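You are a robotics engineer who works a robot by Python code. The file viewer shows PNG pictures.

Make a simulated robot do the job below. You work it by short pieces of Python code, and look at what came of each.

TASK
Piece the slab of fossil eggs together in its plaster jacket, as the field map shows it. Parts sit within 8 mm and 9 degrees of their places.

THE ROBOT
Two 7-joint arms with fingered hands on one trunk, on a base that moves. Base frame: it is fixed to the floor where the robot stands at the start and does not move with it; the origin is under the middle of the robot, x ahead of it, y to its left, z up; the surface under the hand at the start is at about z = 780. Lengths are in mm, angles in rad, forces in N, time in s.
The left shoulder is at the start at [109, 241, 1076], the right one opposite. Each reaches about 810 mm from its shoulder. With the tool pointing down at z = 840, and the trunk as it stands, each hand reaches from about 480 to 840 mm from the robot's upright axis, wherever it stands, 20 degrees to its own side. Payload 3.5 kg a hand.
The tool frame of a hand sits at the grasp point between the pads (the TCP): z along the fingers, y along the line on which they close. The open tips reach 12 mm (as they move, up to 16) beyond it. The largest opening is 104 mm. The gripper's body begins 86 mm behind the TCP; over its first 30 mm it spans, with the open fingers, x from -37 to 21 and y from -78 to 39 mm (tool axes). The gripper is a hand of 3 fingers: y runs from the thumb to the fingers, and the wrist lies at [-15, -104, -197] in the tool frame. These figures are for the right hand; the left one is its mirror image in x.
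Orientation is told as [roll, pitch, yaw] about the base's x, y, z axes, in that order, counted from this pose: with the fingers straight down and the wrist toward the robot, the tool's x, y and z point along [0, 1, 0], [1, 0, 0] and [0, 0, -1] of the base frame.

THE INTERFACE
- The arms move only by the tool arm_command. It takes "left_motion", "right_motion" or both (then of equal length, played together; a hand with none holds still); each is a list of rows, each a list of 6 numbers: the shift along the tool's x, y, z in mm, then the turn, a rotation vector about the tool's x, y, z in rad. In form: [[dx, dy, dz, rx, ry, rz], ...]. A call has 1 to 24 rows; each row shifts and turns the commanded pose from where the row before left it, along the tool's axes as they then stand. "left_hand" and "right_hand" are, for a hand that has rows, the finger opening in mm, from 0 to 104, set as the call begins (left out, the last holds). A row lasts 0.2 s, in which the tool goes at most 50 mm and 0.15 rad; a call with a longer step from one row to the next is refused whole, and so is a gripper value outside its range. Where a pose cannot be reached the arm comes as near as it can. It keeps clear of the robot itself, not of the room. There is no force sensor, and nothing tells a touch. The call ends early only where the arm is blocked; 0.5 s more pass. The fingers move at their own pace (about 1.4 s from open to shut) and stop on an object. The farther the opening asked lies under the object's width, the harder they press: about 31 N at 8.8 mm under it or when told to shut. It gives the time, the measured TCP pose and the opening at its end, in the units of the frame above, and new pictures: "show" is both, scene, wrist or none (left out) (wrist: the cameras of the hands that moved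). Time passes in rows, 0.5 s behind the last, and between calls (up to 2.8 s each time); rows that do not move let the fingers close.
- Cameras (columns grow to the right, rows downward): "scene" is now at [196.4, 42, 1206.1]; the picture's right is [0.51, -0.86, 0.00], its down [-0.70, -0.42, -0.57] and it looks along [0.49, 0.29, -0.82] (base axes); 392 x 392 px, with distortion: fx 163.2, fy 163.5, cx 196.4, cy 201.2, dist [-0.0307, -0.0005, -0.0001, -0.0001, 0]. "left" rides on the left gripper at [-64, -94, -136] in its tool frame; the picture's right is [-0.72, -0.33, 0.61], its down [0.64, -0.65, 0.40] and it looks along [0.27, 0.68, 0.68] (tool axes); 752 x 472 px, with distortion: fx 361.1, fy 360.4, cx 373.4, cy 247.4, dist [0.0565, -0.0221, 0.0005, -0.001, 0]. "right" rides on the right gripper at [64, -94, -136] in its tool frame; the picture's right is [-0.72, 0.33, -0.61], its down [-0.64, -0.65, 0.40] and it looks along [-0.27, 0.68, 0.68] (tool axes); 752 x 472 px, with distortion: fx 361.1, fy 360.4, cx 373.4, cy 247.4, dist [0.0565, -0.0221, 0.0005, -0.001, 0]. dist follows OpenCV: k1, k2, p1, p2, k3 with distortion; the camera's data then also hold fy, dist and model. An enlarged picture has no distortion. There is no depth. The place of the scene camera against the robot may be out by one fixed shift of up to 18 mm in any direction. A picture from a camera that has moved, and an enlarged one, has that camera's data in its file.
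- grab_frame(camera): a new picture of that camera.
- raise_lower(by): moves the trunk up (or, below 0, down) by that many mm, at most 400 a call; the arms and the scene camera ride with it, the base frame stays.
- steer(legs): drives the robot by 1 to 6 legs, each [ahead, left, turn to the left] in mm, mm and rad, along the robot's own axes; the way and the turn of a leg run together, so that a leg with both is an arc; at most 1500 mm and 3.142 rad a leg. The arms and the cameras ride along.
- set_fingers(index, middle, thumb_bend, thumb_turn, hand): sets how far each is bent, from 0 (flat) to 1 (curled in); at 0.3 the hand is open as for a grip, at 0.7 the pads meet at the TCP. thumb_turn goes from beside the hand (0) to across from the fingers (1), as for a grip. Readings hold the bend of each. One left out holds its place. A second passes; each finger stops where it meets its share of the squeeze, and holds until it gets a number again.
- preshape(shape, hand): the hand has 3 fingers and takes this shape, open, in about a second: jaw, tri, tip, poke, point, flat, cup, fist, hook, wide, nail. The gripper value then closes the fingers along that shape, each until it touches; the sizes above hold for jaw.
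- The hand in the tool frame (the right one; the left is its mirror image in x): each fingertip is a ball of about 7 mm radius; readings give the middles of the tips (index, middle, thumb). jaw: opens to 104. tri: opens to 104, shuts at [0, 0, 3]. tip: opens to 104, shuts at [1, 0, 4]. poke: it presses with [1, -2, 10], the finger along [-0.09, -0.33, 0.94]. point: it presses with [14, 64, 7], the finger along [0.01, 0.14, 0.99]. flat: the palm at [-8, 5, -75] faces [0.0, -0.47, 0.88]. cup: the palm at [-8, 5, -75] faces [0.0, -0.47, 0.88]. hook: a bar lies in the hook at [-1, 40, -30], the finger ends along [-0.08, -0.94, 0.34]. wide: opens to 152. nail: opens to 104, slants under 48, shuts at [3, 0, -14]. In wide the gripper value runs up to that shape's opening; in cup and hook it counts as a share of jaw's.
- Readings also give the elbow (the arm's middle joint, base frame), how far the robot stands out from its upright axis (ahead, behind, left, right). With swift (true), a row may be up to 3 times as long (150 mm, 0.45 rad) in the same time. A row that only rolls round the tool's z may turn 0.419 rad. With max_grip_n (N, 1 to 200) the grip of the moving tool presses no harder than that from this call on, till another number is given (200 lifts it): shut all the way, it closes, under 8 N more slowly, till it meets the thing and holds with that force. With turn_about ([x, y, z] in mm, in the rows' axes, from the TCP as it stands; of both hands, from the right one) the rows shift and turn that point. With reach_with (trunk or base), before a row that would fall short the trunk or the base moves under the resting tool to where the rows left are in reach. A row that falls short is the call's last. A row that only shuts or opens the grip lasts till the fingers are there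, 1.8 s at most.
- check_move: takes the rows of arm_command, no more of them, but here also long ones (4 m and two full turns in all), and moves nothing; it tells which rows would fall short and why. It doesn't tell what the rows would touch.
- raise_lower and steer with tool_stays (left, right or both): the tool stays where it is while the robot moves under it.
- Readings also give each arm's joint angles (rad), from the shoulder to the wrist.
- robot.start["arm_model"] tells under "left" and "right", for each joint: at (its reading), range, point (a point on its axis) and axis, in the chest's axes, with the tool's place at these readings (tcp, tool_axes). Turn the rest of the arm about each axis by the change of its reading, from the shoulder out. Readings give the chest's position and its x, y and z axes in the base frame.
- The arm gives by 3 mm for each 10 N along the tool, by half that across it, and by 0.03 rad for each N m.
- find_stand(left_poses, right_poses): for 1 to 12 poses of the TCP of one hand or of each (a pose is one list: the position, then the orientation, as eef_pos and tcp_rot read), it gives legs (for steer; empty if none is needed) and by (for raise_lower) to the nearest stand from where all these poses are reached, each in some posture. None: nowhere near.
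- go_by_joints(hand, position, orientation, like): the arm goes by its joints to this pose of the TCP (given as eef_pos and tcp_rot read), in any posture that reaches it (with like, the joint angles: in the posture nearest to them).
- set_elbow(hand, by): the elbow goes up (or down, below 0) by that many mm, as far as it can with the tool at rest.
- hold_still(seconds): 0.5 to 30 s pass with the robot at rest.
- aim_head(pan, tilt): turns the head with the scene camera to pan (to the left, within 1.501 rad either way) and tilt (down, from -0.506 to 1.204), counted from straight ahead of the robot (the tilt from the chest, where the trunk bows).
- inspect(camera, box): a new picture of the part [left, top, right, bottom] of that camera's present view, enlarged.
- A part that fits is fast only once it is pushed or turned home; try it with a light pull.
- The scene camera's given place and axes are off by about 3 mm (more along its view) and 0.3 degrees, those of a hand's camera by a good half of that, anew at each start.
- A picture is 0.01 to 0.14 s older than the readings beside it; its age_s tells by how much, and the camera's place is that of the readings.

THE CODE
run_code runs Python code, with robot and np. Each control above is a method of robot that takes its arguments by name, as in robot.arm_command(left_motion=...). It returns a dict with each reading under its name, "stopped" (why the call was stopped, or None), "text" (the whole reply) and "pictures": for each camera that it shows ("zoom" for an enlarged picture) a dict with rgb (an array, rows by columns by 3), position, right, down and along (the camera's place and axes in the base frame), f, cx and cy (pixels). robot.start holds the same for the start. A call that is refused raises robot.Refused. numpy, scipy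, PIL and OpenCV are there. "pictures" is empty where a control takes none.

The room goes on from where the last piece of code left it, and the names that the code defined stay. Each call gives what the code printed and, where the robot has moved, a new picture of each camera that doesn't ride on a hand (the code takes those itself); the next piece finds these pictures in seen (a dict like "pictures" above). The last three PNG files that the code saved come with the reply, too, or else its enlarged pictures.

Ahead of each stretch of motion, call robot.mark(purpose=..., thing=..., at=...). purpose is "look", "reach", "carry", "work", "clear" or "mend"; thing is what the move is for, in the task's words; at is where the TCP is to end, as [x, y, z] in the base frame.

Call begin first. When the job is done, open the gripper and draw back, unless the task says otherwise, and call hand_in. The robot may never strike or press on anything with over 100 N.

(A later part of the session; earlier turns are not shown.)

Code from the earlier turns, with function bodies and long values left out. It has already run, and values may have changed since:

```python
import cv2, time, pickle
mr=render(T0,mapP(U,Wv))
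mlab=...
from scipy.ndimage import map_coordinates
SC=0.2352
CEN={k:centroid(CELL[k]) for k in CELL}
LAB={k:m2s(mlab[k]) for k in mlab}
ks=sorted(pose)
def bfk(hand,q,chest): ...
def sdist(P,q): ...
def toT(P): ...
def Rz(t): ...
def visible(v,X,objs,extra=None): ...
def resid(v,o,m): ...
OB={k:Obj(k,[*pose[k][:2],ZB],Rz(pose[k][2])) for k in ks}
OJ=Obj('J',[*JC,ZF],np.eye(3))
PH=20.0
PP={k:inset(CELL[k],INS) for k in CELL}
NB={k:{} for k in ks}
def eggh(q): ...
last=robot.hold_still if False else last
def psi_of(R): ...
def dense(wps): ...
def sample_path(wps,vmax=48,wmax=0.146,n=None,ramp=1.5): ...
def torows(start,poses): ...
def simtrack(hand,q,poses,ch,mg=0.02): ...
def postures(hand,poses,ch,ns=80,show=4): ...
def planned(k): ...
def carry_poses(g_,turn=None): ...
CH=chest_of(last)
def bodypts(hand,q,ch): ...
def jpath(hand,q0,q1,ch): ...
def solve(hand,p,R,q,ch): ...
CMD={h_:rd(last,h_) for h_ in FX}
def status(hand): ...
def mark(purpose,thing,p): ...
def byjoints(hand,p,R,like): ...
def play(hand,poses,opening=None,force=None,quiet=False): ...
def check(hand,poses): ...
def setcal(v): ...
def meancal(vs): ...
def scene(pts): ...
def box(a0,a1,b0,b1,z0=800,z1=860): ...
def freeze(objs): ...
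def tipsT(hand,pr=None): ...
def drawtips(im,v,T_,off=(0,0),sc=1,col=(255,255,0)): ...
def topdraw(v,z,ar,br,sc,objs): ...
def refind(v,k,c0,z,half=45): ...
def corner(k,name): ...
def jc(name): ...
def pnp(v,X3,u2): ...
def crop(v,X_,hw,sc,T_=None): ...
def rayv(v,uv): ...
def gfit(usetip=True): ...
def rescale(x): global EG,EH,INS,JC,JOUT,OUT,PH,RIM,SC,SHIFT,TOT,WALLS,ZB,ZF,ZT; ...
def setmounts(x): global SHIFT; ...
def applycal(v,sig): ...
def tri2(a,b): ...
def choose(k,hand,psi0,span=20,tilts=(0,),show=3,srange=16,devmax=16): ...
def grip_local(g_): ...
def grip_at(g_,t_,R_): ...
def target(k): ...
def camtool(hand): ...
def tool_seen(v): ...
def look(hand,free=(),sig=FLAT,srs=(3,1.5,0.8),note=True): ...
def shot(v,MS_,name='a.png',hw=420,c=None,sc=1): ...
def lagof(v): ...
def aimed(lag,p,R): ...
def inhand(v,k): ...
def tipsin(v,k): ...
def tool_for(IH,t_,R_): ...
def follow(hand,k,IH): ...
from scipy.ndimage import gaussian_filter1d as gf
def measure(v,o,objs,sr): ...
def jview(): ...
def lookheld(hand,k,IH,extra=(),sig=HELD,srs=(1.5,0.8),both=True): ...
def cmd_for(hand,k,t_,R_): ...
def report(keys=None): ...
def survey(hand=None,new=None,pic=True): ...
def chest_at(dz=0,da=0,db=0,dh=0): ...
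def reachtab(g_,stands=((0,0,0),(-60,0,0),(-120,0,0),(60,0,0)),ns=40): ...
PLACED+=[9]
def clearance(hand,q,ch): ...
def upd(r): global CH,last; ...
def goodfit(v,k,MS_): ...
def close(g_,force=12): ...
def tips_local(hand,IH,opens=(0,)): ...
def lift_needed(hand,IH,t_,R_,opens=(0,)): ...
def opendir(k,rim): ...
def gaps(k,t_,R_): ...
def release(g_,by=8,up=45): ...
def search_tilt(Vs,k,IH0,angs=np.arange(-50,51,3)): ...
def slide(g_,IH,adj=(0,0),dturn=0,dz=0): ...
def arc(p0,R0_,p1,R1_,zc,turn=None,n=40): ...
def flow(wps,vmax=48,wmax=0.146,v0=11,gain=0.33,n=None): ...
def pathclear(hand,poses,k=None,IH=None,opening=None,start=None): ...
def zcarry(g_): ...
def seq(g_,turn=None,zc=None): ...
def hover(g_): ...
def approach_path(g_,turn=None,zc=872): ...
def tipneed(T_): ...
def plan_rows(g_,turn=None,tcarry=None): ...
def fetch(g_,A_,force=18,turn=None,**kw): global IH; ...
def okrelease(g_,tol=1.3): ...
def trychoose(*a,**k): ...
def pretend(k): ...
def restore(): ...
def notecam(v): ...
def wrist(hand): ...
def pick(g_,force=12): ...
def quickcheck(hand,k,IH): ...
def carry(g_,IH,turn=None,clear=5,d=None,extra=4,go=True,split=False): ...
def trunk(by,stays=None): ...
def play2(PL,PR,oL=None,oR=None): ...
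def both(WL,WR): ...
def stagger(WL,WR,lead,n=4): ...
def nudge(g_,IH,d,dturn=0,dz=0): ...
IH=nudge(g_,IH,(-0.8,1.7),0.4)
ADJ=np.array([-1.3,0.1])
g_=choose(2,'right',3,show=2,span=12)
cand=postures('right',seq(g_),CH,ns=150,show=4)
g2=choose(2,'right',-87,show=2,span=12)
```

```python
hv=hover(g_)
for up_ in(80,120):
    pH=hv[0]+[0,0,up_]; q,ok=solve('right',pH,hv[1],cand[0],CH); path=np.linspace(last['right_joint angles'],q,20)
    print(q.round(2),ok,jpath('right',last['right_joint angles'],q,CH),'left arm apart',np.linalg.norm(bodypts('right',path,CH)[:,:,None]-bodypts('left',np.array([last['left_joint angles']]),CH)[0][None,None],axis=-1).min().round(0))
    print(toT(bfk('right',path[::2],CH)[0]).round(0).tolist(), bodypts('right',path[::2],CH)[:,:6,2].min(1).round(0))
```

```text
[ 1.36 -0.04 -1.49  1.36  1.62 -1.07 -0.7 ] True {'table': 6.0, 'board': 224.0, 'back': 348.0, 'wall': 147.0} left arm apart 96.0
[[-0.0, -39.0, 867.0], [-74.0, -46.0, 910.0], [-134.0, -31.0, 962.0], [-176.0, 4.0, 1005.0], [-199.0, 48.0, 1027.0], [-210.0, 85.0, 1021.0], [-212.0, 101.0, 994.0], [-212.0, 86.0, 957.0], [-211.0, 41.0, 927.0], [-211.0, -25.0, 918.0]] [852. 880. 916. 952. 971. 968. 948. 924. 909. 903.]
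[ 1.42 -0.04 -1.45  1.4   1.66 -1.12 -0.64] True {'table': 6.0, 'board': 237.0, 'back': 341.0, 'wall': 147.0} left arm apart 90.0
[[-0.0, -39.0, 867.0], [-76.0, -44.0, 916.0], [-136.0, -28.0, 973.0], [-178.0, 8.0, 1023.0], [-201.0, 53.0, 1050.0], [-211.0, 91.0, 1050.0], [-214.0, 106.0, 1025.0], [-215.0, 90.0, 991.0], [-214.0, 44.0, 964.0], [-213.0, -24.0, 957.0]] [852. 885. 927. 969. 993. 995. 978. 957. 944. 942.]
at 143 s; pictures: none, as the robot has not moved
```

```python
mark('reach','piece 2',grip_at(g_,OB[2].t,OB[2].R)[0])
p,R=CMD['right']; play('right',flow([(p,R),(p+[-12,0,28],R),(np.array([-70,-40,925.]),R)],v0=25,gain=0.6),opening=g_['w']+15)
pH=hv[0]+[0,0,85]; q,ok=solve('right',pH,hv[1],cand[0],CH); print(jpath('right',last['right_joint angles'],q,CH))
byjoints('right',pH,hv[1],q); print(check('right',seq(g_)))
play('right',flow([CMD['right'],hv],v0=16,gain=0.5))
Vs,MS_=survey(None,18,pic=True)
```

```text
right t=144.6 tcp [-69.2 -38.6 926.5] psi 90.6 lag [0.8 1.4 1.5] [ 2. -2.  1.] w 60.2 tips [[5.7, 35.9, 3.4], [-10.6, 37.8, 4.4], [0.1, -39.5, 2.8]] q [ 1.37  0.49 -1.52  1.89 -1.74  0.93  2.91]
{'table': 66.0, 'board': 253.0, 'back': 370.0, 'wall': 198.0}
right t=149.1 tcp [-212.1  -62.5  927.3] psi 113.9 lag [-1.2 -0.3 -0.3] [ 1.  3. -1.] w 60.2 tips [[5.7, 35.9, 3.4], [-10.6, 37.8, 4.4], [0.1, -39.5, 2.8]] q [ 1.38 -0.04 -1.5   1.37  1.64 -1.06 -0.69]
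every row is in reach
right t=150.3 tcp [-212.6  -61.8  842. ] psi 113.8 lag [-1.7  0.4 -0.6] [-1.  2. -2.] w 60.2 tips [[5.7, 35.9, 3.4], [-10.6, 37.8, 4.4], [0.1, -39.5, 2.8]] q [ 1.22 -0.08 -1.55  1.21  1.58 -0.98 -0.84]
20:(0.0,-0.5,-0.5°) 6:(-0.0,-0.3,-0.2°) 1:(-0.1,-0.7,-1.3°) 7:(-0.8,0.0,-1.9°) 9:(-0.9,-0.1,-0.9°) 11:(-1.8,1.0,-0.2°) 15:(-1.0,0.4,0.6°) 18:(-1.2,-0.9,-0.4°)
free fit of 18 [-0.2  0.  -0.5] [ 1.5 -2.4 -0.9] sd [0.31 0.61 1.4 ] [83]
at 150 s; pictures: scene, b.png
```

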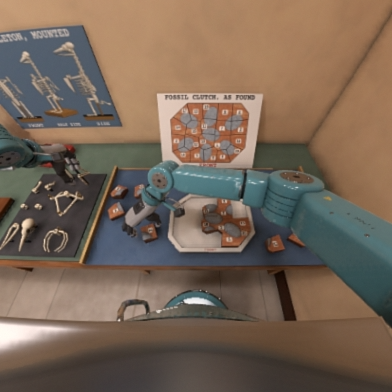

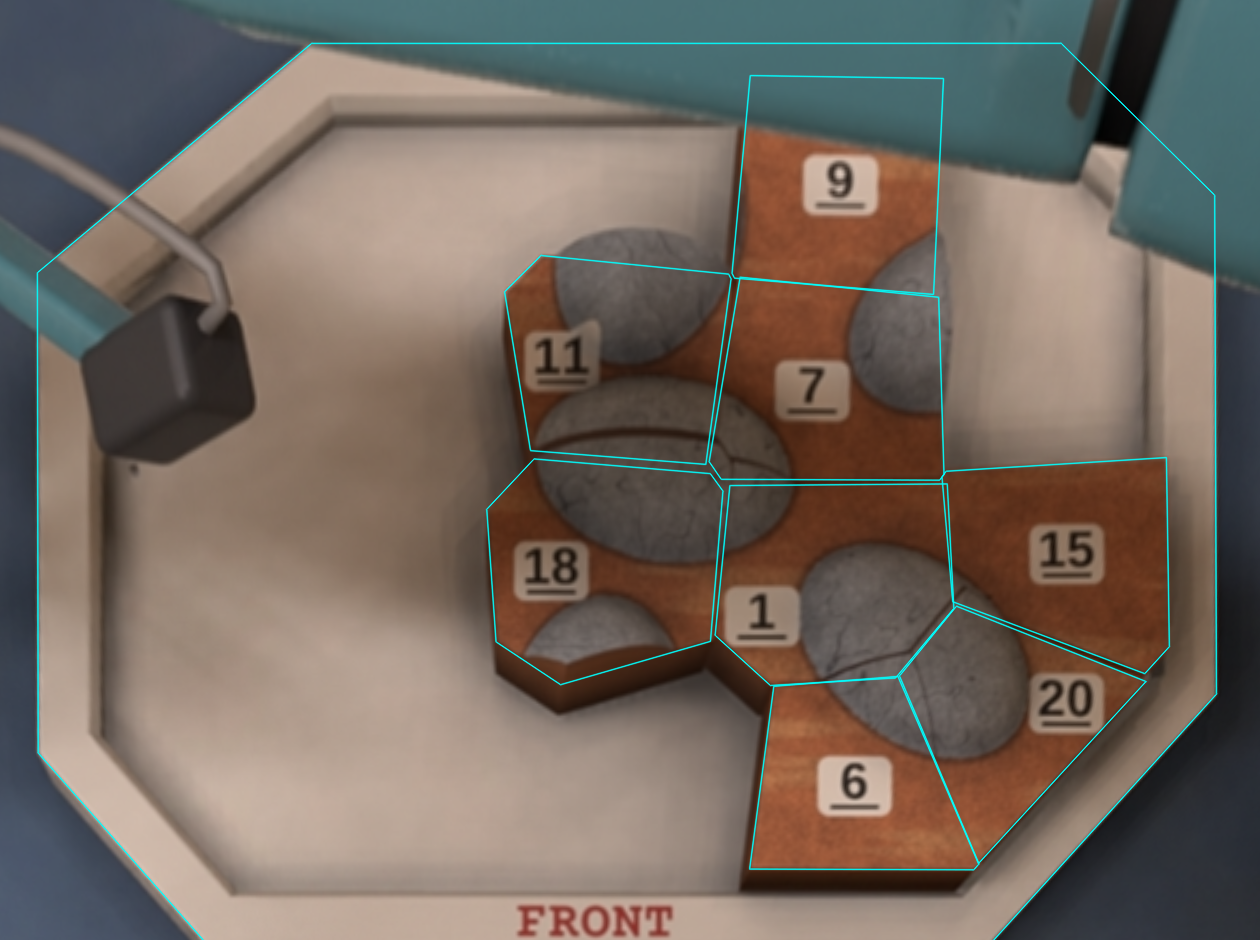

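```python
LBOX={}
for k in ks:
    cx_,cy_=mlab[k]; Bc=mr[...,2].astype(float); e=[]
    for ax,sg,h0 in((0,1,39.5),(0,-1,39.5),(1,1,32),(1,-1,32)):
        r_=np.arange(h0-5,h0+5,0.25); t_=np.arange(-18,19,2.); A_,B_=np.meshgrid(r_*sg,t_)
        xs,ys=(cx_+A_,cy_+B_) if ax==0 else (cx_+B_,cy_-A_)
        pr_=map_coordinates(Bc,[ys,xs],order=1); D=-gf(pr_,4,axis=1,order=1); e.append(sg*np.median(r_[D.argmax(1)])*SC)
    LBOX[k]=np.array(e)
Lb=np.array([LBOX[k] for k in ks]); hw_=np.median(Lb[:,0]-Lb[:,1])/2; hh_=np.median(Lb[:,2]-Lb[:,3])/2; print(hw_,hh_,(Lb[:,0]-Lb[:,1]).round(1),(Lb[:,2]-Lb[:,3]).round(1))
LROWS={}
for k in ks:
    c=LAB[k]+np.clip([(LBOX[k][0]+LBOX[k][1])/2,(LBOX[k][2]+LBOX[k][3])/2],-.3,.3); rows=[]
    for n_,hd,hl in(((1,0),hw_,hh_),((-1,0),hw_,hh_),((0,1),hh_,hw_),((0,-1),hh_,hw_)):
        n_=np.array(n_,float); e=np.array([-n_[1],n_[0]])
        for s_ in np.linspace(-(hl-3.2),hl-3.2,6):
            q=c+n_*hd+e*s_
            if sdist(PP[k],q+n_)<-0.6 and eggh(np.array([q+n_*1.8,q-n_]))[:].max()==0: rows.append(np.r_[q-CEN[k],PH,e,0,n_,0])
    LROWS[k]=np.array(rows)
_measure0=measure
def measure(v,o,objs,sr):
    out=_measure0(v,o,objs,sr)
    if o.k in('M','J'): return out
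    out[out[:,8]==2,7]=0.25
    if not (out[:,8]==4).any(): return out
    M=LROWS[o.k]; X_=o.w(M[:,:3]); ok=visible(v,X_+o.R[:,2]*0.4,[x for x in objs if x.k not in('M','J')]); M=M[ok]; X_=X_[ok]
    if not len(M): return out
    uv=v.pr(X_); lab=out[out[:,8]==4][0]; sh=lab[5:7]-v.pr(o.w(lab[:3])); e=v.pr(X_+M[:,3:6]@o.R.T)-uv; nn=v.pr(X_+M[:,6:9]@o.R.T)-uv
    g_=np.arange(-1.5,1.51,0.1); Q=(uv+sh)[:,None,None]+nn[:,None,None]*g_[None,:,None,None]+e[:,None,None]*np.linspace(-.9,.9,5)[None,None,:,None]
    Q=Q.reshape(len(M),-1,2).astype(np.float32); C=cv2.remap(v.img,Q[...,0],Q[...,1],cv2.INTER_LINEAR).reshape(len(M),len(g_),5,3).astype(np.float32).mean(2)
    D=-gf(C[...,2],2.0,axis=1,order=1)/0.1; j=np.argmax(D[:,7:-7],1)+7; ar=np.arange(len(M)); d0,d1,d2=D[ar,j-1],D[ar,j],D[ar,j+1]
    pos=g_[j]+0.1*np.clip(0.5*(d0-d2)/(d0-2*d1+d2-1e-9),-1,1); co=C[:,-3]; ok=(d1>15)&(d1>=d0)&(d1>=d2)&(co[:,0]>1.4*co[:,2])
    n_=np.c_[e[:,1],-e[:,0]]/np.linalg.norm(e,axis=1)[:,None]; n_*=np.sign((n_*nn).sum(1))[:,None]
    return np.vstack([out,np.c_[M[:,:3],n_,uv+sh+nn*pos[:,None],np.full(len(M),1.3),np.full(len(M),6)][ok]])
for _ in range(2): Vs,MS_=survey(None,None,pic=False)
rr=np.concatenate([resid(Vs[0],OB[k],MS_[Vs[0],OB[k]])[0][MS_[Vs[0],OB[k]][:,8]==6] for k in PLACED]); print(len(rr),np.median(rr),rr.std())
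IH=pick(g_,force=18)
IH=carry(g_,IH)
```

```text
9.304575668170424 7.515234193522266 [18.5 18.7 18.6 18.6 18.6 18.6 18.6 18.6 18.5 18.7 18.5 18.5 18.6 18.5
 18.6 18.6 18.6 18.6 18.5 18.5] [15.  15.1 15.  15.1 14.9 15.  15.  15.1 15.  15.  15.1 15.  15.  15.
 15.1 15.  15.  15.  15.  15. ]
20:(0.2,-0.3,-0.6°) 6:(0.2,-0.4,-0.2°) 1:(-0.3,-0.7,-0.9°) 7:(-0.8,0.0,-1.8°) 9:(-0.9,-0.1,-0.6°) 11:(-1.3,0.9,0.3°) 15:(-1.0,0.5,0.8°) 18:(-0.8,-0.8,-0.0°)
20:(0.2,-0.3,-0.5°) 6:(0.2,-0.4,-0.1°) 1:(-0.3,-0.6,-0.7°) 7:(-0.8,0.0,-1.7°) 9:(-0.9,-0.1,-0.4°) 11:(-1.2,1.0,0.4°) 15:(-0.9,0.5,0.8°) 18:(-0.8,-0.8,0.2°)
167 0.0169441275376245 0.08926140340861716
seen tcp-read [ 1.  -0.1  0.6] [-0. -0.  2.] cam sd [0.27 0.31 0.4 ] | 2: d[-0.1  0.  -0.  -0.  -0.  -0. ] n114/118
seen tcp-read [0.9 0.1 1. ] [1. 1. 1.] cam sd [0.22 0.3  0.41] | 2: d[-0.  0. -0. -0. -0. -0.] n99/105
off [ 0.3 -0.2 -0.3] tips over foot [16.2 15.3 16.7]
right t=152.9 tcp [-211.4  -62.5  808.7] psi 113.8 lag [-1.1  0.1 -1.3] [ 0.  4. -1.] w 41.0 tips [[5.9, 25.8, 4.0], [-11.1, 27.3, 3.7], [0.3, -28.4, 2.1]] q [ 1.17 -0.1  -1.59  1.13  1.59 -0.93 -0.92]
seen tcp-read [0.7 0.1 0.5] [2. 1. 1.] cam sd [0.23 0.33 0.58] | 2: d[ 1.3  0.6 -0.   0.  -0.1 -0.2] n71/72
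tip heights [15.3 15.7 17. ] from faces [3.8 5.1 5.2]
drop 11.3 open 0.71 off [4.7 5.3 0. ] first stop 15.3 gaps there {1: 10.3, 7: 5.6, 9: 6.0, 15: 4.3, 'rim': -4.4} at target {1: 3.3, 7: 0.6, 9: 1.5, 15: -0.7, 'rim': 0.3}
20 rows; clear [(4.2, 7), (4.3, 15), (4.5, 9)]
right t=157.3 tcp [119.4  18.  837.9] psi 4.8 lag [ 2.3  0.7 -0.5] [-2. -3.  3.] w 38.2 tips [[5.9, 25.8, 4.0], [-11.1, 27.3, 3.7], [0.3, -28.4, 2.1]] q [ 0.97  0.84 -1.4   2.1   0.35 -1.27  1.29]
held 2: slip [ 0.4 -0.5 -0.3 -0.2 -0.1  0.2] n70/72 n19/25 sd [0.17 0.35 0.47] [0.36 0.36 0.27] | from target [ 5.1  5.1 15.4] [-0.2 -0.1  0.4] cam sd [0.11 0.06 0.09]
   nb 15 moved [ 0.  -0.  -0.1] n [62, 48]
   nb 7 moved [-0.1  0.1  0.8] n [91, 75]
gaps {1: 10.3, 7: 6.2, 9: 6.2, 15: 4.3, 'rim': -4.9}
at 157 s; pictures: scene, a.png, b.png
```

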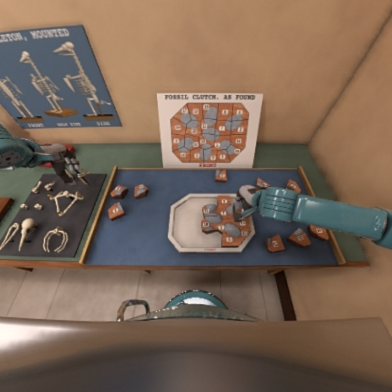

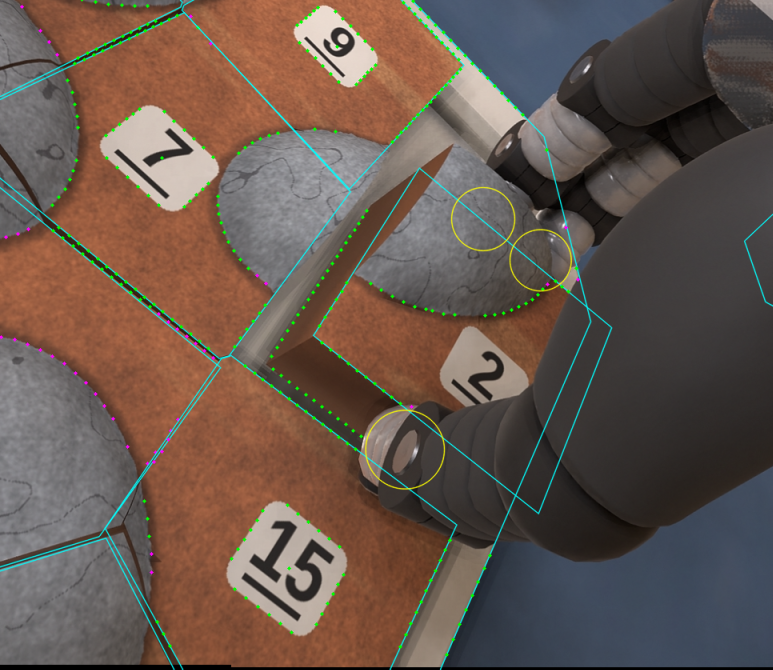

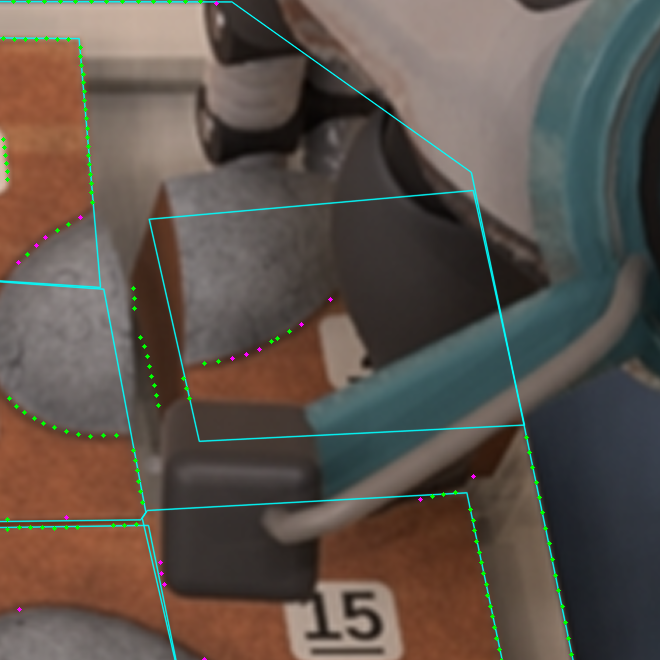

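```python
ADJ=np.array([-0.4,0.4]); IH=slide(g_,IH,adj=ADJ); okrelease(g_)
Vs,MS_=release(g_,by=5)
g_=choose(4,'right',86,show=2,span=12); A_=plan_rows(g_)
g2=choose(4,'right',3,show=2,span=12)
```

```text
release height 11.2
right t=158.0 tcp [111.1  12.3 836.4] psi 4.3 lag [-0.5 -0.2  2.2] [-5. -5.  0.] w 38.3 tips [[5.9, 25.8, 4.0], [-11.1, 27.3, 3.7], [-1.4, -28.1, 2.6]] q [ 0.96  0.82 -1.4   2.11  0.33 -1.3   1.31]
held 2: slip [ 0.4  0.2  0.1 -0.2 -0.   0.5] n38/39 n9/14 sd [0.33 0.41 0.5 ] [0.46 0.55 0.35] | from target [ 0.2  0.5 12.9] [-0.4 -0.2  0.3] cam sd [0.1  0.05 0.08]
   nb 15 moved [-0.1 -0.1  0.1] n [58, 71]
   nb 7 moved [0.  0.  0.2] n [91, 68]
gaps {1: 3.7, 7: 1.1, 9: 1.6, 15: -0.0, 'rim': -0.0} fingers clear by 2.1
20:(0.3,-0.3,-0.5°) 6:(0.3,-0.3,-0.1°) 1:(-0.3,-0.4,0.1°) 7:(-0.8,0.1,-0.7°) 9:(-0.9,-0.1,-0.6°) 11:(-1.1,1.1,0.6°) 15:(-0.9,0.2,0.8°) 18:(-0.6,-0.8,0.2°) 2:(0.5,0.4,-0.3°)
free fit of 2 [ 0.7  0.5 -0.3] [-0.2 -0.2 -0.2] sd [0.57 0.73 1.15] [10, 56]
gaps {1: 3.7, 7: 1.5, 9: 2.0, 15: -0.0, 'rim': -0.2}
k4 right psi 84.5 pick 49 s 4 dev [4. 4. 6.] mg 7.1 w 57.3 tilt 0 zf 16.3 zt 16.3 drop 12.0 room 29.3 cost 2.9
k4 right psi 83.0 pick 47 s 3 dev [5. 5. 7.] mg 7.2 w 57.6 tilt 0 zf 16.3 zt 16.3 drop 12.0 room 29.4 cost 3.4
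9 rows: every row is in reach [(15.4, 4), (19.3, 2), (20.0, 9)]
 my model [ True] [0.34] {'table': -51.0, 'board': 84.0, 'back': 273.0, 'wall': 51.0}
k4 right psi 13.5 pick -22 s 4 dev [-13. -13.  -8.] mg 3.9 w 52.6 tilt 0 zf 16.3 zt 16.3 drop 21.9 room 39.3 cost 15.4
k4 right psi 3.0 pick -33 s 11 dev [-3. -3.  3.] mg 4.4 w 52.5 tilt 0 zf 16.3 zt 16.3 drop 25.6 room 38.8 cost 15.5
at 160 s; pictures: scene, b.png, a.png
```

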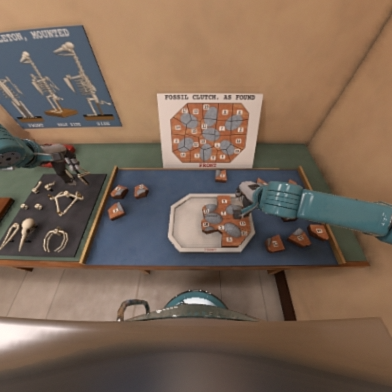

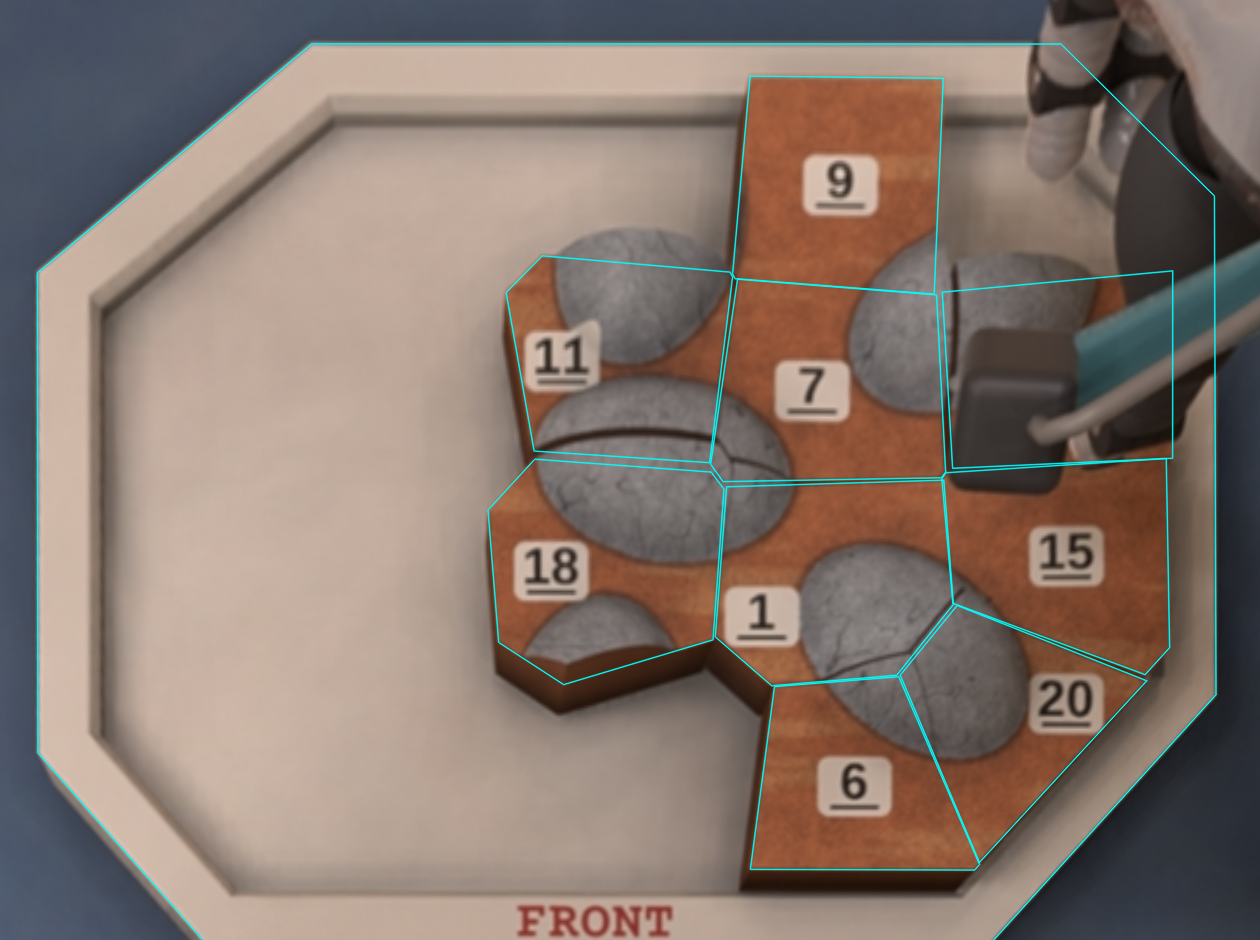

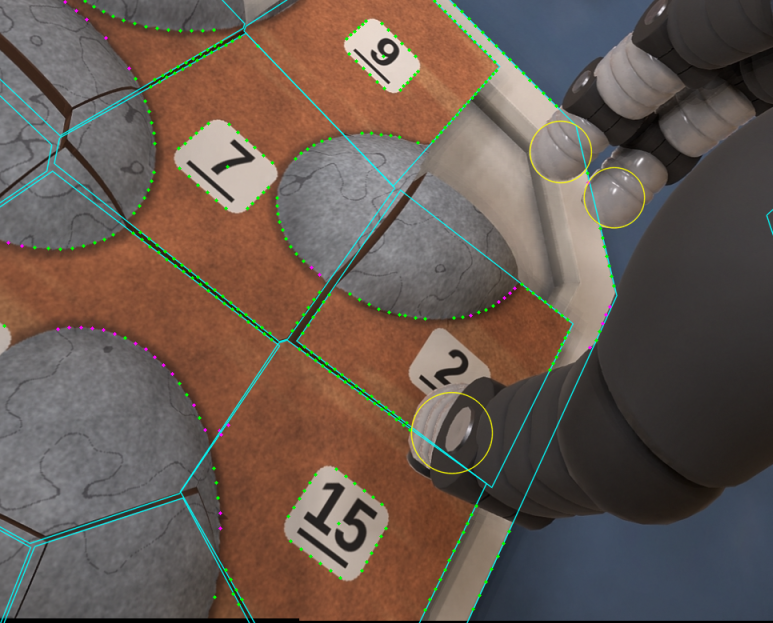

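```python
IH=fetch(g_,A_)
```

```text
right t=162.4 tcp [359.6 135.8 843. ] psi 48.9 lag [-1.4 -0.9  0.4] [-3.  5.  0.] w 74.4 tips [[5.7, 42.6, 4.4], [-10.9, 42.8, 3.8], [-0.5, -43.8, 2.7]] q [ 1.14  0.92 -1.23  0.92  1.99 -0.95 -1.16]
seen tcp-read [-0.1 -0.2 -0.5] [-0. -1. -2.] cam sd [0.12 0.13 0.19] | 4: d[-0.  0. -0. -0. -0.  0.] n121/125
seen tcp-read [ 0.5  0.1 -0.3] [ 1. -1. -1.] cam sd [0.18 0.16 0.19] | 4: d[ 0.   0.1 -0.  -0.  -0.   0.1] n93/95
off [-0.2  1.   0.9] tips over foot [16.3 17.  18.2]
right t=165.2 tcp [360.5 137.3 810.9] psi 48.9 lag [-2.  -0.4  0.8] [-3.  1. -1.] w 51.6 tips [[6.0, 30.8, 4.4], [-10.5, 33.2, 3.8], [-0.4, -34.6, 3.8]] q [ 1.12  0.85 -1.26  0.79  2.06 -0.92 -1.27]
seen tcp-read [ 0.5  0.2 -0.4] [ 0. -1. -1.] cam sd [0.2  0.17 0.21] | 4: d[ 1.1 -1.1 -0.1 -0.2 -0.1 -1.3] n83/86
tip heights [16.2 16.9 16.7] from faces [3.8 5.5 4.8]
drop 13.6 open 0.65 off [5.2 5.8 0. ] first stop 17.6 gaps there {7: 8.7, 9: 5.9, 2: 5.1, 'rim': -6.6} at target {7: 1.0, 9: 0.9, 2: -0.2, 'rim': 0.3}
12 rows; clear [(4.0, 9), (5.1, 2), (8.7, 7)]
right t=168.2 tcp [116.9  58.5 843. ] psi 85.5 lag [-1.1 -1.   1.1] [-1.  3. -1.] w 49.0 tips [[6.0, 30.8, 4.4], [-10.8, 32.5, 4.1], [-0.4, -34.6, 3.8]] q [ 1.2   0.77 -1.42  1.47  1.8  -0.92 -1.02]
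held 4: slip [ 0.  -0.  -0.3 -0.7  0.4 -0.6] n54/56 n70/87 sd [0.08 0.12 0.12] [0.25 0.23 0.2 ] | from target [ 3.7  5.4 18. ] [-0.7  0.5 -0.7] cam sd [0.04 0.06 0.06]
   nb 2 moved [-0.  -0.   0.1] n [108, 86]
   nb 9 moved [-0.   0.   0.4] n [1, 64]
gaps {7: 7.6, 9: 4.5, 2: 4.8, 'rim': -5.6}
at 168 s; pictures: scene, a.png, b.png
```

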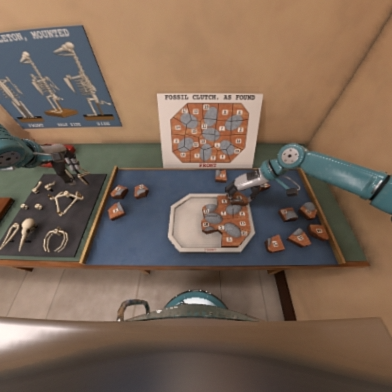

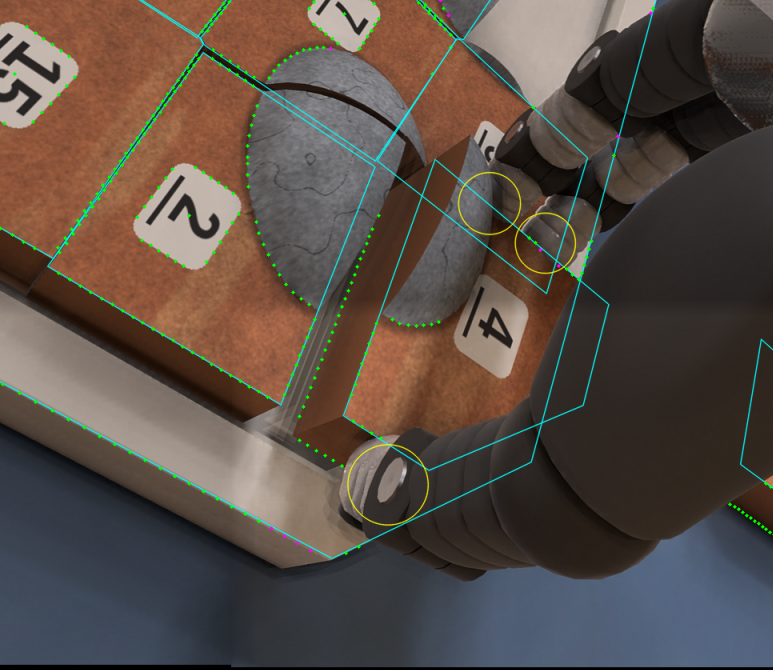

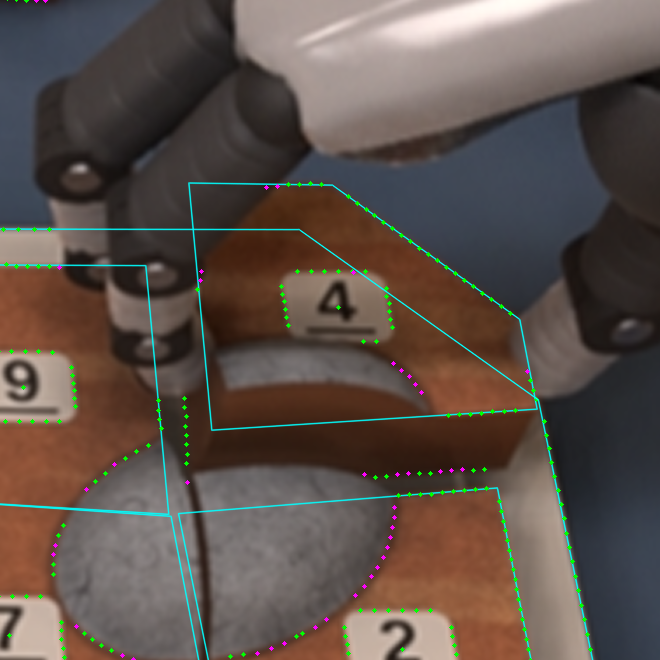

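```python
ADJ=np.array([-0.5,0.4]); IH=slide(g_,IH,adj=ADJ); print(okrelease(g_))
```

```text
release height 13.7
right t=168.9 tcp [111.7  53.8 837.6] psi 86.2 lag [-1.9 -0.4 -0. ] [ 1. -3. -2.] w 48.6 tips [[6.0, 30.8, 4.4], [-10.8, 32.5, 4.1], [-0.4, -34.6, 3.8]] q [ 1.2   0.77 -1.44  1.51  1.76 -0.9  -1.  ]
held 4: slip [-0.   0.2  0.  -0.2 -0.   0.4] n51/54 n58/66 sd [0.08 0.11 0.08] [0.26 0.22 0.21] | from target [-0.2  0.4 13.7] [-0.1 -0.3  0.4] cam sd [0.04 0.06 0.06]
   nb 2 moved [ 0.  0. -0.] n [108, 85]
   nb 9 moved [-0.   0.  -0.1] n [7, 56]
gaps {7: 1.2, 9: 0.8, 2: 0.1, 'rim': 0.4} fingers clear by 0.3
None
at 169 s; pictures: scene, a.png, b.png
```

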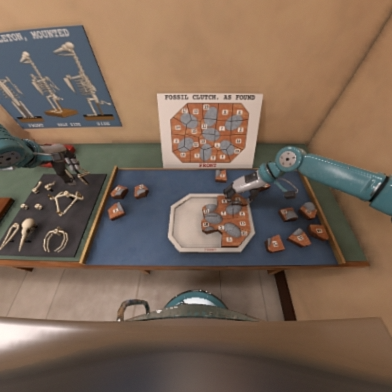

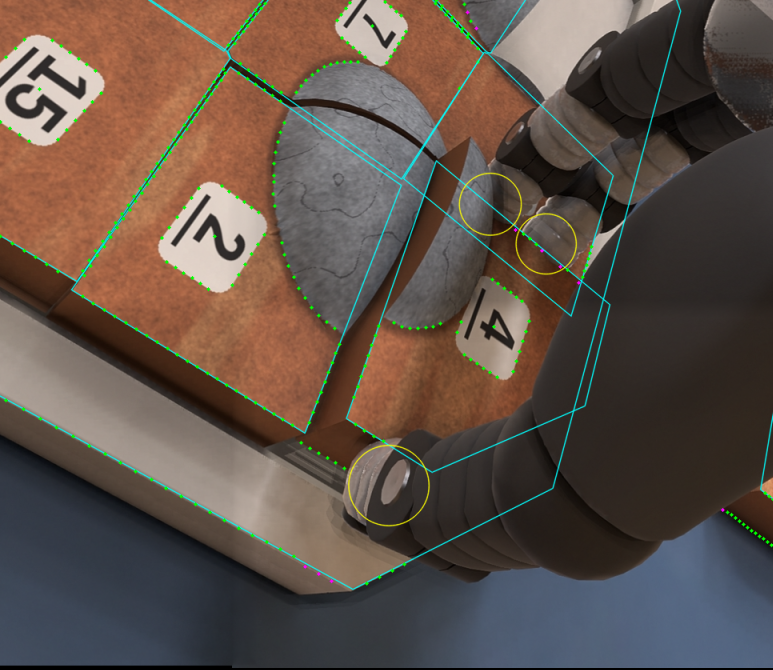

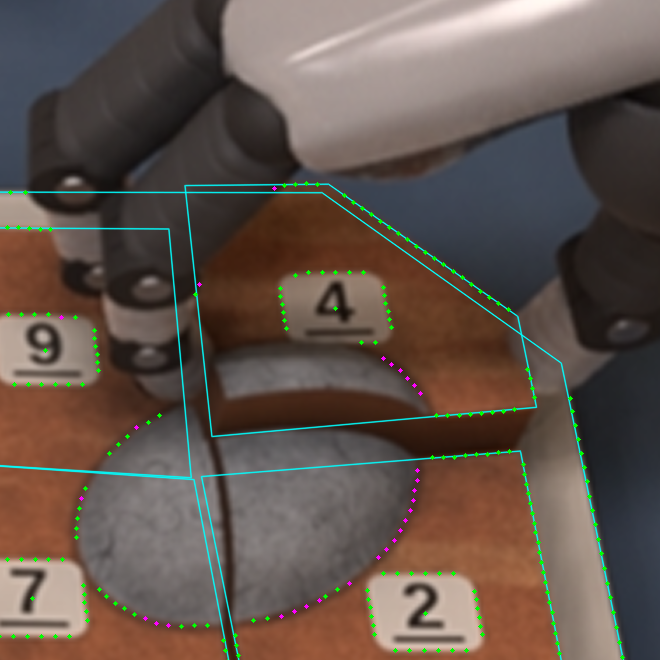

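```python
Vs,MS_=release(g_,by=5)
```

```text
20:(0.1,-0.4,-0.6°) 6:(0.1,-0.4,-0.1°) 1:(-0.5,-0.5,-0.0°) 7:(-0.9,-0.0,-1.0°) 9:(-1.0,-0.2,-0.3°) 11:(-1.3,1.1,0.9°) 15:(-1.1,0.1,0.4°) 18:(-0.8,-0.9,0.2°) 2:(0.3,-0.2,0.3°) 4:(-0.8,0.2,-0.3°)
free fit of 4 [-0.7  0.2  0. ] [-0.2 -0.1 -0.4] sd [0.08 0.1  0.08] [67, 88]
gaps {7: 1.1, 9: 0.6, 2: 0.5, 'rim': 0.9}
at 171 s; pictures: scene, b.png, a.png
```

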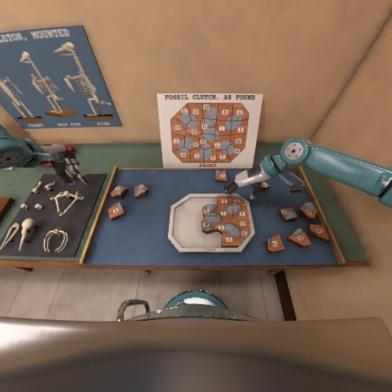

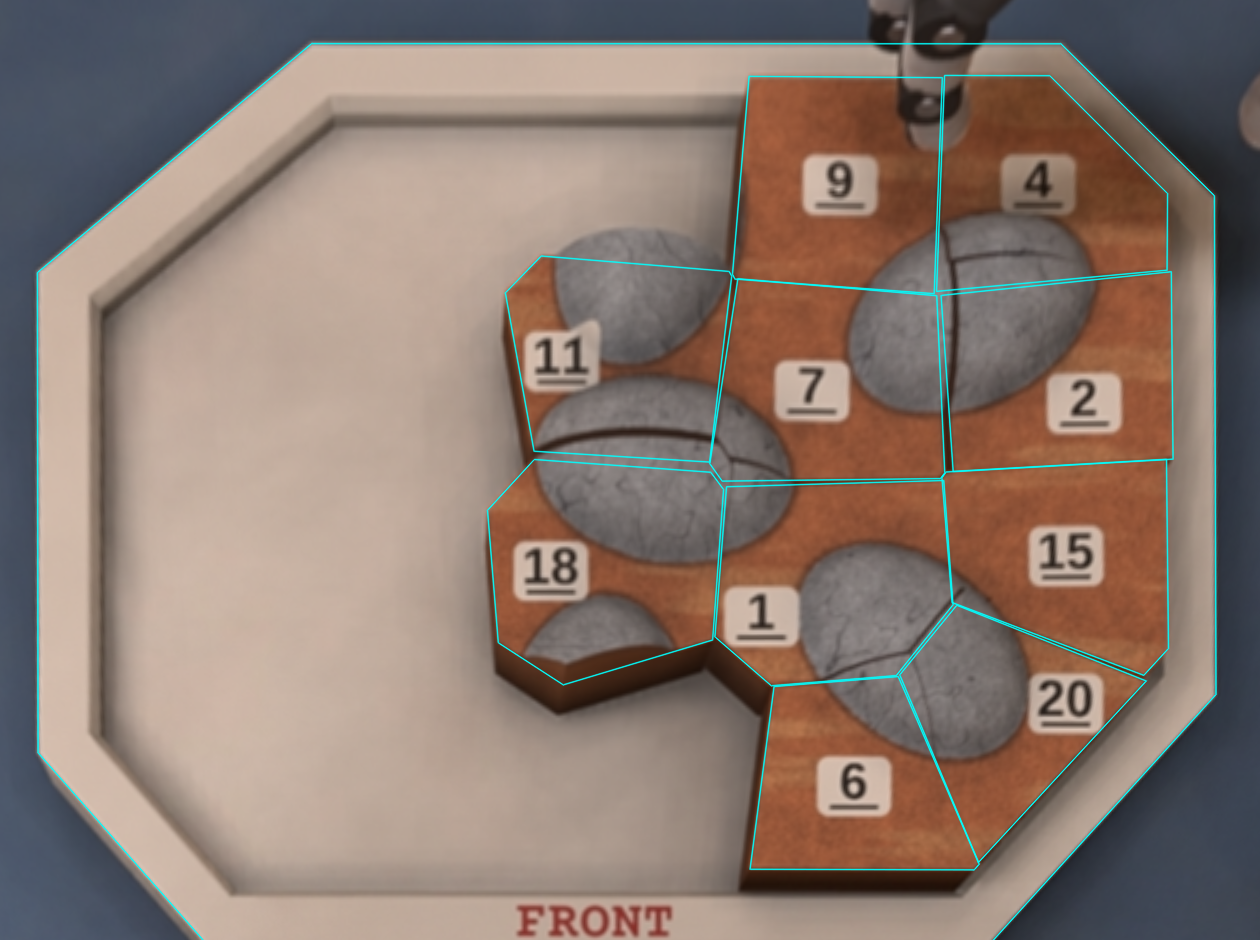

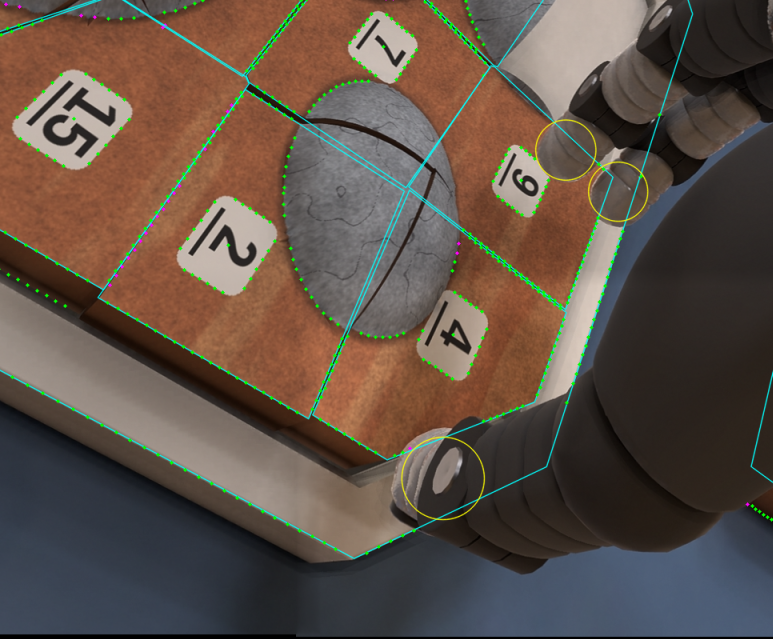

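```python
import inspect as _insp
for k in OB:
    if k not in PLACED: print(k,np.round(OB[k].t,1),np.round(np.degrees(np.arctan2(OB[k].R[1,0],OB[k].R[0,0])),1),'target',np.round(target(k)[0],1))
```

```text
3 [ 62.2 203.4 790. ] 179.6 target [-103.5  -37.4  803.7]
5 [-352.5   25.7  790.1] 30.6 target [-33.2 -87.2 803.7]
8 [-364.4  116.3  790.1] 161.2 target [ 16.6 -85.4 803.7]
10 [313.3 -81.9 790.2] 15.9 target [-85.8 -83.6 803.7]
12 [-275.8  121.5  790. ] 113.5 target [-54.  -39.4 803.7]
13 [ 220.2 -101.8  790.2] -82.5 target [-37.7  60.7 803.7]
14 [391.1 -56.7 790.1] 179.8 target [-100.6   11.1  803.7]
16 [385.3  26.8 790. ] -44.7 target [-44.2   6.6 803.7]
17 [229.5 153.7 790.2] -83.4 target [-79.3  48.5 803.7]
19 [302.4  13.2 790.1] 11.3 target [ 11.3  62.3 803.7]
at 171 s; pictures: none, as the robot has not moved
```

```python
g_=choose(8,'left',-93); reachtab(g_)
from PIL import Image, ImageDraw
im=Image.new('RGB',(1200,900),'white'); d=ImageDraw.Draw(im)
def px(q): return (600+q[0]*3.6,420-q[1]*3.6)
for k in ks:
    t_,R_=(OB[k].t,OB[k].R) if k in PLACED else target(k)
    P=(np.c_[PP[k]-CEN[k],np.zeros(len(PP[k]))]@R_.T+t_)[:,:2]
    d.polygon([px(q) for q in P],fill=(200,150,120) if k in PLACED else (235,235,235),outline='black'); d.text(px(t_),str(k),fill='blue')
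gx,gy=np.meshgrid(np.arange(-140,150,1.5),np.arange(-120,100,1.5)); G=np.c_[gx.ravel(),gy.ravel()]
h=eggh((np.c_[G,np.zeros(len(G))]-np.r_[OJ.t[:2],0])@OJ.R[:,:2])
for q in G[h>0.5]: d.point(px(q),fill='black')
im.save('c.png')
```

```text
k8 left psi -93.5 pick 68 s -9 dev [-4. -4.  6.] mg 11.2 w 46.9 tilt 0 zf 16.3 zt 16.3 drop 12.0 room 4.1 cost 3.6
k8 left psi -95.0 pick 66 s -8 dev [-2. -2.  7.] mg 11.4 w 47.1 tilt 0 zf 16.3 zt 16.3 drop 12.0 room 4.1 cost 3.6
k8 left psi -96.5 pick 65 s -7 dev [-1. -1.  9.] mg 11.7 w 47.3 tilt 0 zf 16.3 zt 16.3 drop 12.0 room 4.1 cost 3.7
  turn -161 stand (0, 0, 0)  rows(53): True 0.25 | any: 12 ok, best 0.32 [1.27, 0.65, -1.49, 1.47, 0.68, -1.67, 2.05] j4min 1.36
  turn -161 stand (-60, 0, 0)  rows(53): True 0.09 | any: 6 ok, best 0.19 [1.46, 0.74, -1.52, 1.68, 0.79, -1.8, 2.09] j4min 1.61
  turn -161 stand (-120, 0, 0)  rows(53): True 0.02 | any: 8 ok, best 0.07 [2.13, 0.71, -2.15, 1.83, -1.93, 1.58, -0.84] j4min 1.80
  turn -161 stand (60, 0, 0)  rows(53): True 0.42 | any: 11 ok, best 0.42 [1.02, 0.5, -1.3, 1.19, 0.48, -1.55, 1.93] j4min 1.02
  turn 199 stand (0, 0, 0)  rows(53): False 0.02 | any: 2 ok, best 0.02 [1.01, 0.59, -1.08, 1.47, -2.74, 1.79, -1.29] j4min 1.07
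  turn 199 stand (-60, 0, 0)  rows(53): False 0.02 | any: 2 ok, best 0.02 [1.25, 0.71, -1.23, 1.68, -2.53, 1.9, -1.18] j4min 1.31
  turn 199 stand (-120, 0, 0)  rows(53): False 0.02 | any: 3 ok, best 0.02 [1.74, 0.81, -1.63, 1.83, -2.17, 1.86, -0.99] j4min 1.47
  turn 199 stand (60, 0, 0)  rows(53): False 0.02 | any: 7 ok, best 0.02 [0.95, 0.48, -1.16, 1.19, -2.76, 1.58, -1.28] j4min 0.68
at 171 s; pictures: c.png
```

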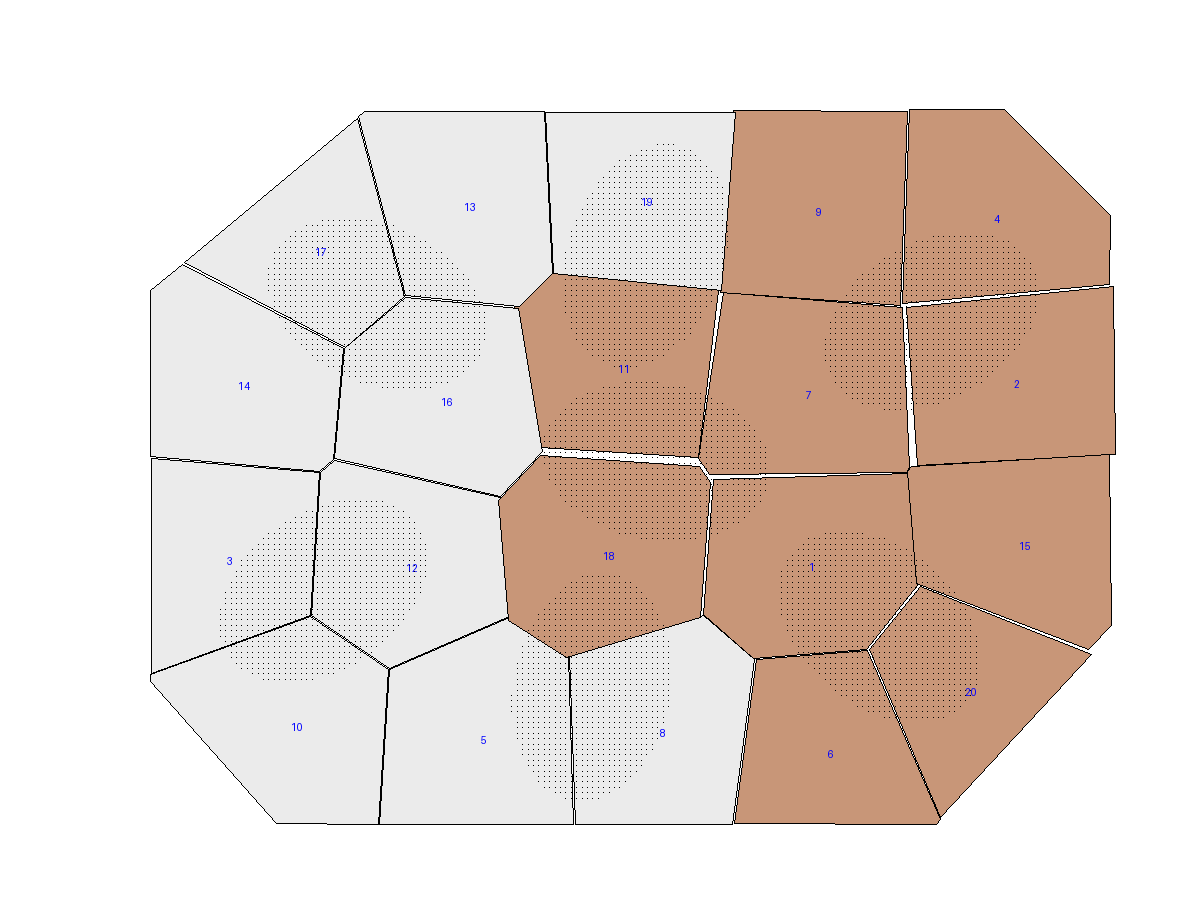

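```python
g8=g_
g19=choose(19,'right',90); reachtab(g19)
WL=arc(*CMD['left'],*hover(g8),872); h=hover(g19); WR=arc(*CMD['right'],h[0]+[0,0,0],h[1],872)
PL,PR=stagger(WL,WR,'right',n=0)
print(hover(g8)[0],h[0])
A_=plan_rows(g8,tcarry=np.radians(-161))
```

```text
k19 right psi 89.5 pick 101 s 2 dev [ 4.  4. -4.] mg 13.4 w 49.7 tilt 0 zf 16.3 zt 16.3 drop 12.0 room 12.7 cost 2.5
k19 right psi 89.5 pick 101 s 3 dev [ 4.  4. -4.] mg 13.4 w 49.6 tilt 0 zf 16.3 zt 16.3 drop 12.0 room 13.1 cost 2.5
k19 right psi 89.5 pick 101 s 1 dev [ 4.  4. -4.] mg 12.4 w 49.9 tilt 0 zf 16.3 zt 16.3 drop 12.0 room 12.2 cost 2.5
  turn -11 stand (0, 0, 0)  rows(14): True 0.70 | any: 27 ok, best 0.67 [1.16, 1.08, -1.35, 1.32, -1.08, 1.3, 1.43] j4min 1.21
  turn -11 stand (-60, 0, 0)  rows(14): True 0.65 | any: 27 ok, best 0.59 [1.11, 1.19, -1.08, 1.53, 2.0, -1.42, -1.54] j4min 1.46
  turn -11 stand (-120, 0, 0)  rows(14): True 0.57 | any: 24 ok, best 0.59 [1.5, 1.32, -1.34, 1.68, 2.13, -1.42, -1.47] j4min 1.65
  turn -11 stand (60, 0, 0)  rows(14): True 0.72 | any: 30 ok, best 0.78 [1.13, 0.91, -1.55, 1.03, -0.95, 1.23, 1.23] j4min 0.83
9 rows every row is in reach
  left [ True] [0.27] {'table': -18.0, 'board': 162.0, 'back': 285.0, 'wall': 774.0} [(13.3, 8), (19.6, 'wall'), (24.3, 12)]
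  right [ True] [0.7] {'table': -18.0, 'board': 217.0, 'back': 361.0, 'wall': 60.0} [(16.2, 16), (20.8, 19), (22.8, 4)]
  arms apart [413. 419. 434. 457. 485. 504. 504. 503. 500.]
[-360.17584156  124.29576799  842.59692983] [302.89262512  11.26449286 842.59692983]
9 rows: every row is in reach [(13.3, 8), (19.6, 'wall'), (21.4, 12)]
 my model [ True] [0.25] {'table': -51.0, 'board': 146.0, 'back': 284.0, 'wall': 459.0}
at 171 s; pictures: scene
```

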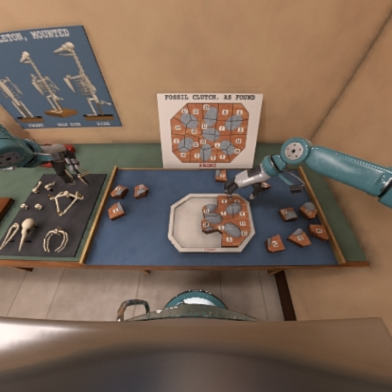

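```python
g_=g8
mark('reach','piece 8 (left hand) and piece 19 (right hand)',grip_at(g_,OB[8].t,OB[8].R)[0])
play2(PL,PR,oL=g8['w']+13,oR=g19['w']+15)
IH=pick(g_,force=18)
IH=carry(g_,IH,np.radians(-161),go=False)
```

```text
right t=173.3 tcp [301.8  11.1 842.5] psi 100.8 lag [-1.1 -0.1 -0.1] [-2. -1. -1.] w 64.0 tips [[6.1, 38.9, 3.8], [-11.0, 39.5, 3.8], [0.3, -40.5, 2.8]] q [ 1.12  1.05 -1.32  1.3   2.04 -1.29 -1.72]
left t=173.3 tcp [-359.3  127.8  843.3] psi 67.3 lag [0.9 3.5 0.7] [-4.  5. -6.] w 58.6 tips [[-6.2, 36.7, 3.6], [10.2, 36.4, 4.2], [-0.7, -36.9, 3.1]] q [ 1.12  0.61 -1.28  1.43  0.52 -1.71  1.94]
seen tcp-read [ 0.8 -1.8 -0.1] [-2. -1.  2.] cam sd [0.32 0.37 0.4 ] | 8: d[-0.1 -0.   0.  -0.  -0.   0.1] n104/124
seen tcp-read [1.1 0.4 1. ] [0. 1. 1.] cam sd [0.26 0.31 0.38] | 8: d[-0. -0. -0.  0. -0. -0.] n88/109
off [ 0.2 -0.5  0.8] tips over foot [17.1 16.4 17.7]
left t=175.8 tcp [-361.7  123.3  809.5] psi 67.8 lag [0.3 0.7 0.1] [-1.  1. -4.] w 40.1 tips [[-5.3, 25.9, 3.9], [11.5, 27.5, 4.2], [0.8, -30.9, 2.6]] q [ 1.08  0.59 -1.32  1.36  0.5  -1.62  1.98]
seen tcp-read [1.  0.4 0.9] [-0.  1.  1.] cam sd [0.28 0.32 0.38] | 8: d[ 1.5 -0.6 -0.   0.  -0.1  0.7] n81/101
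tip heights [16.5 16.2 17.7] from faces [3.8 4.5 6.3]
drop 12.3 open 0.52 off [-6.  -7.4  0. ] first stop 16.3 gaps there {6: 5.5, 1: 9.6, 18: 5.0, 'rim': -7.3} at target {6: 0.5, 1: 0.1, 18: -0.4, 'rim': 0.1}
26 rows; clear [(3.7, 18), (5.1, 6), (8.7, 'rim')]
at 176 s; pictures: scene, a.png
```

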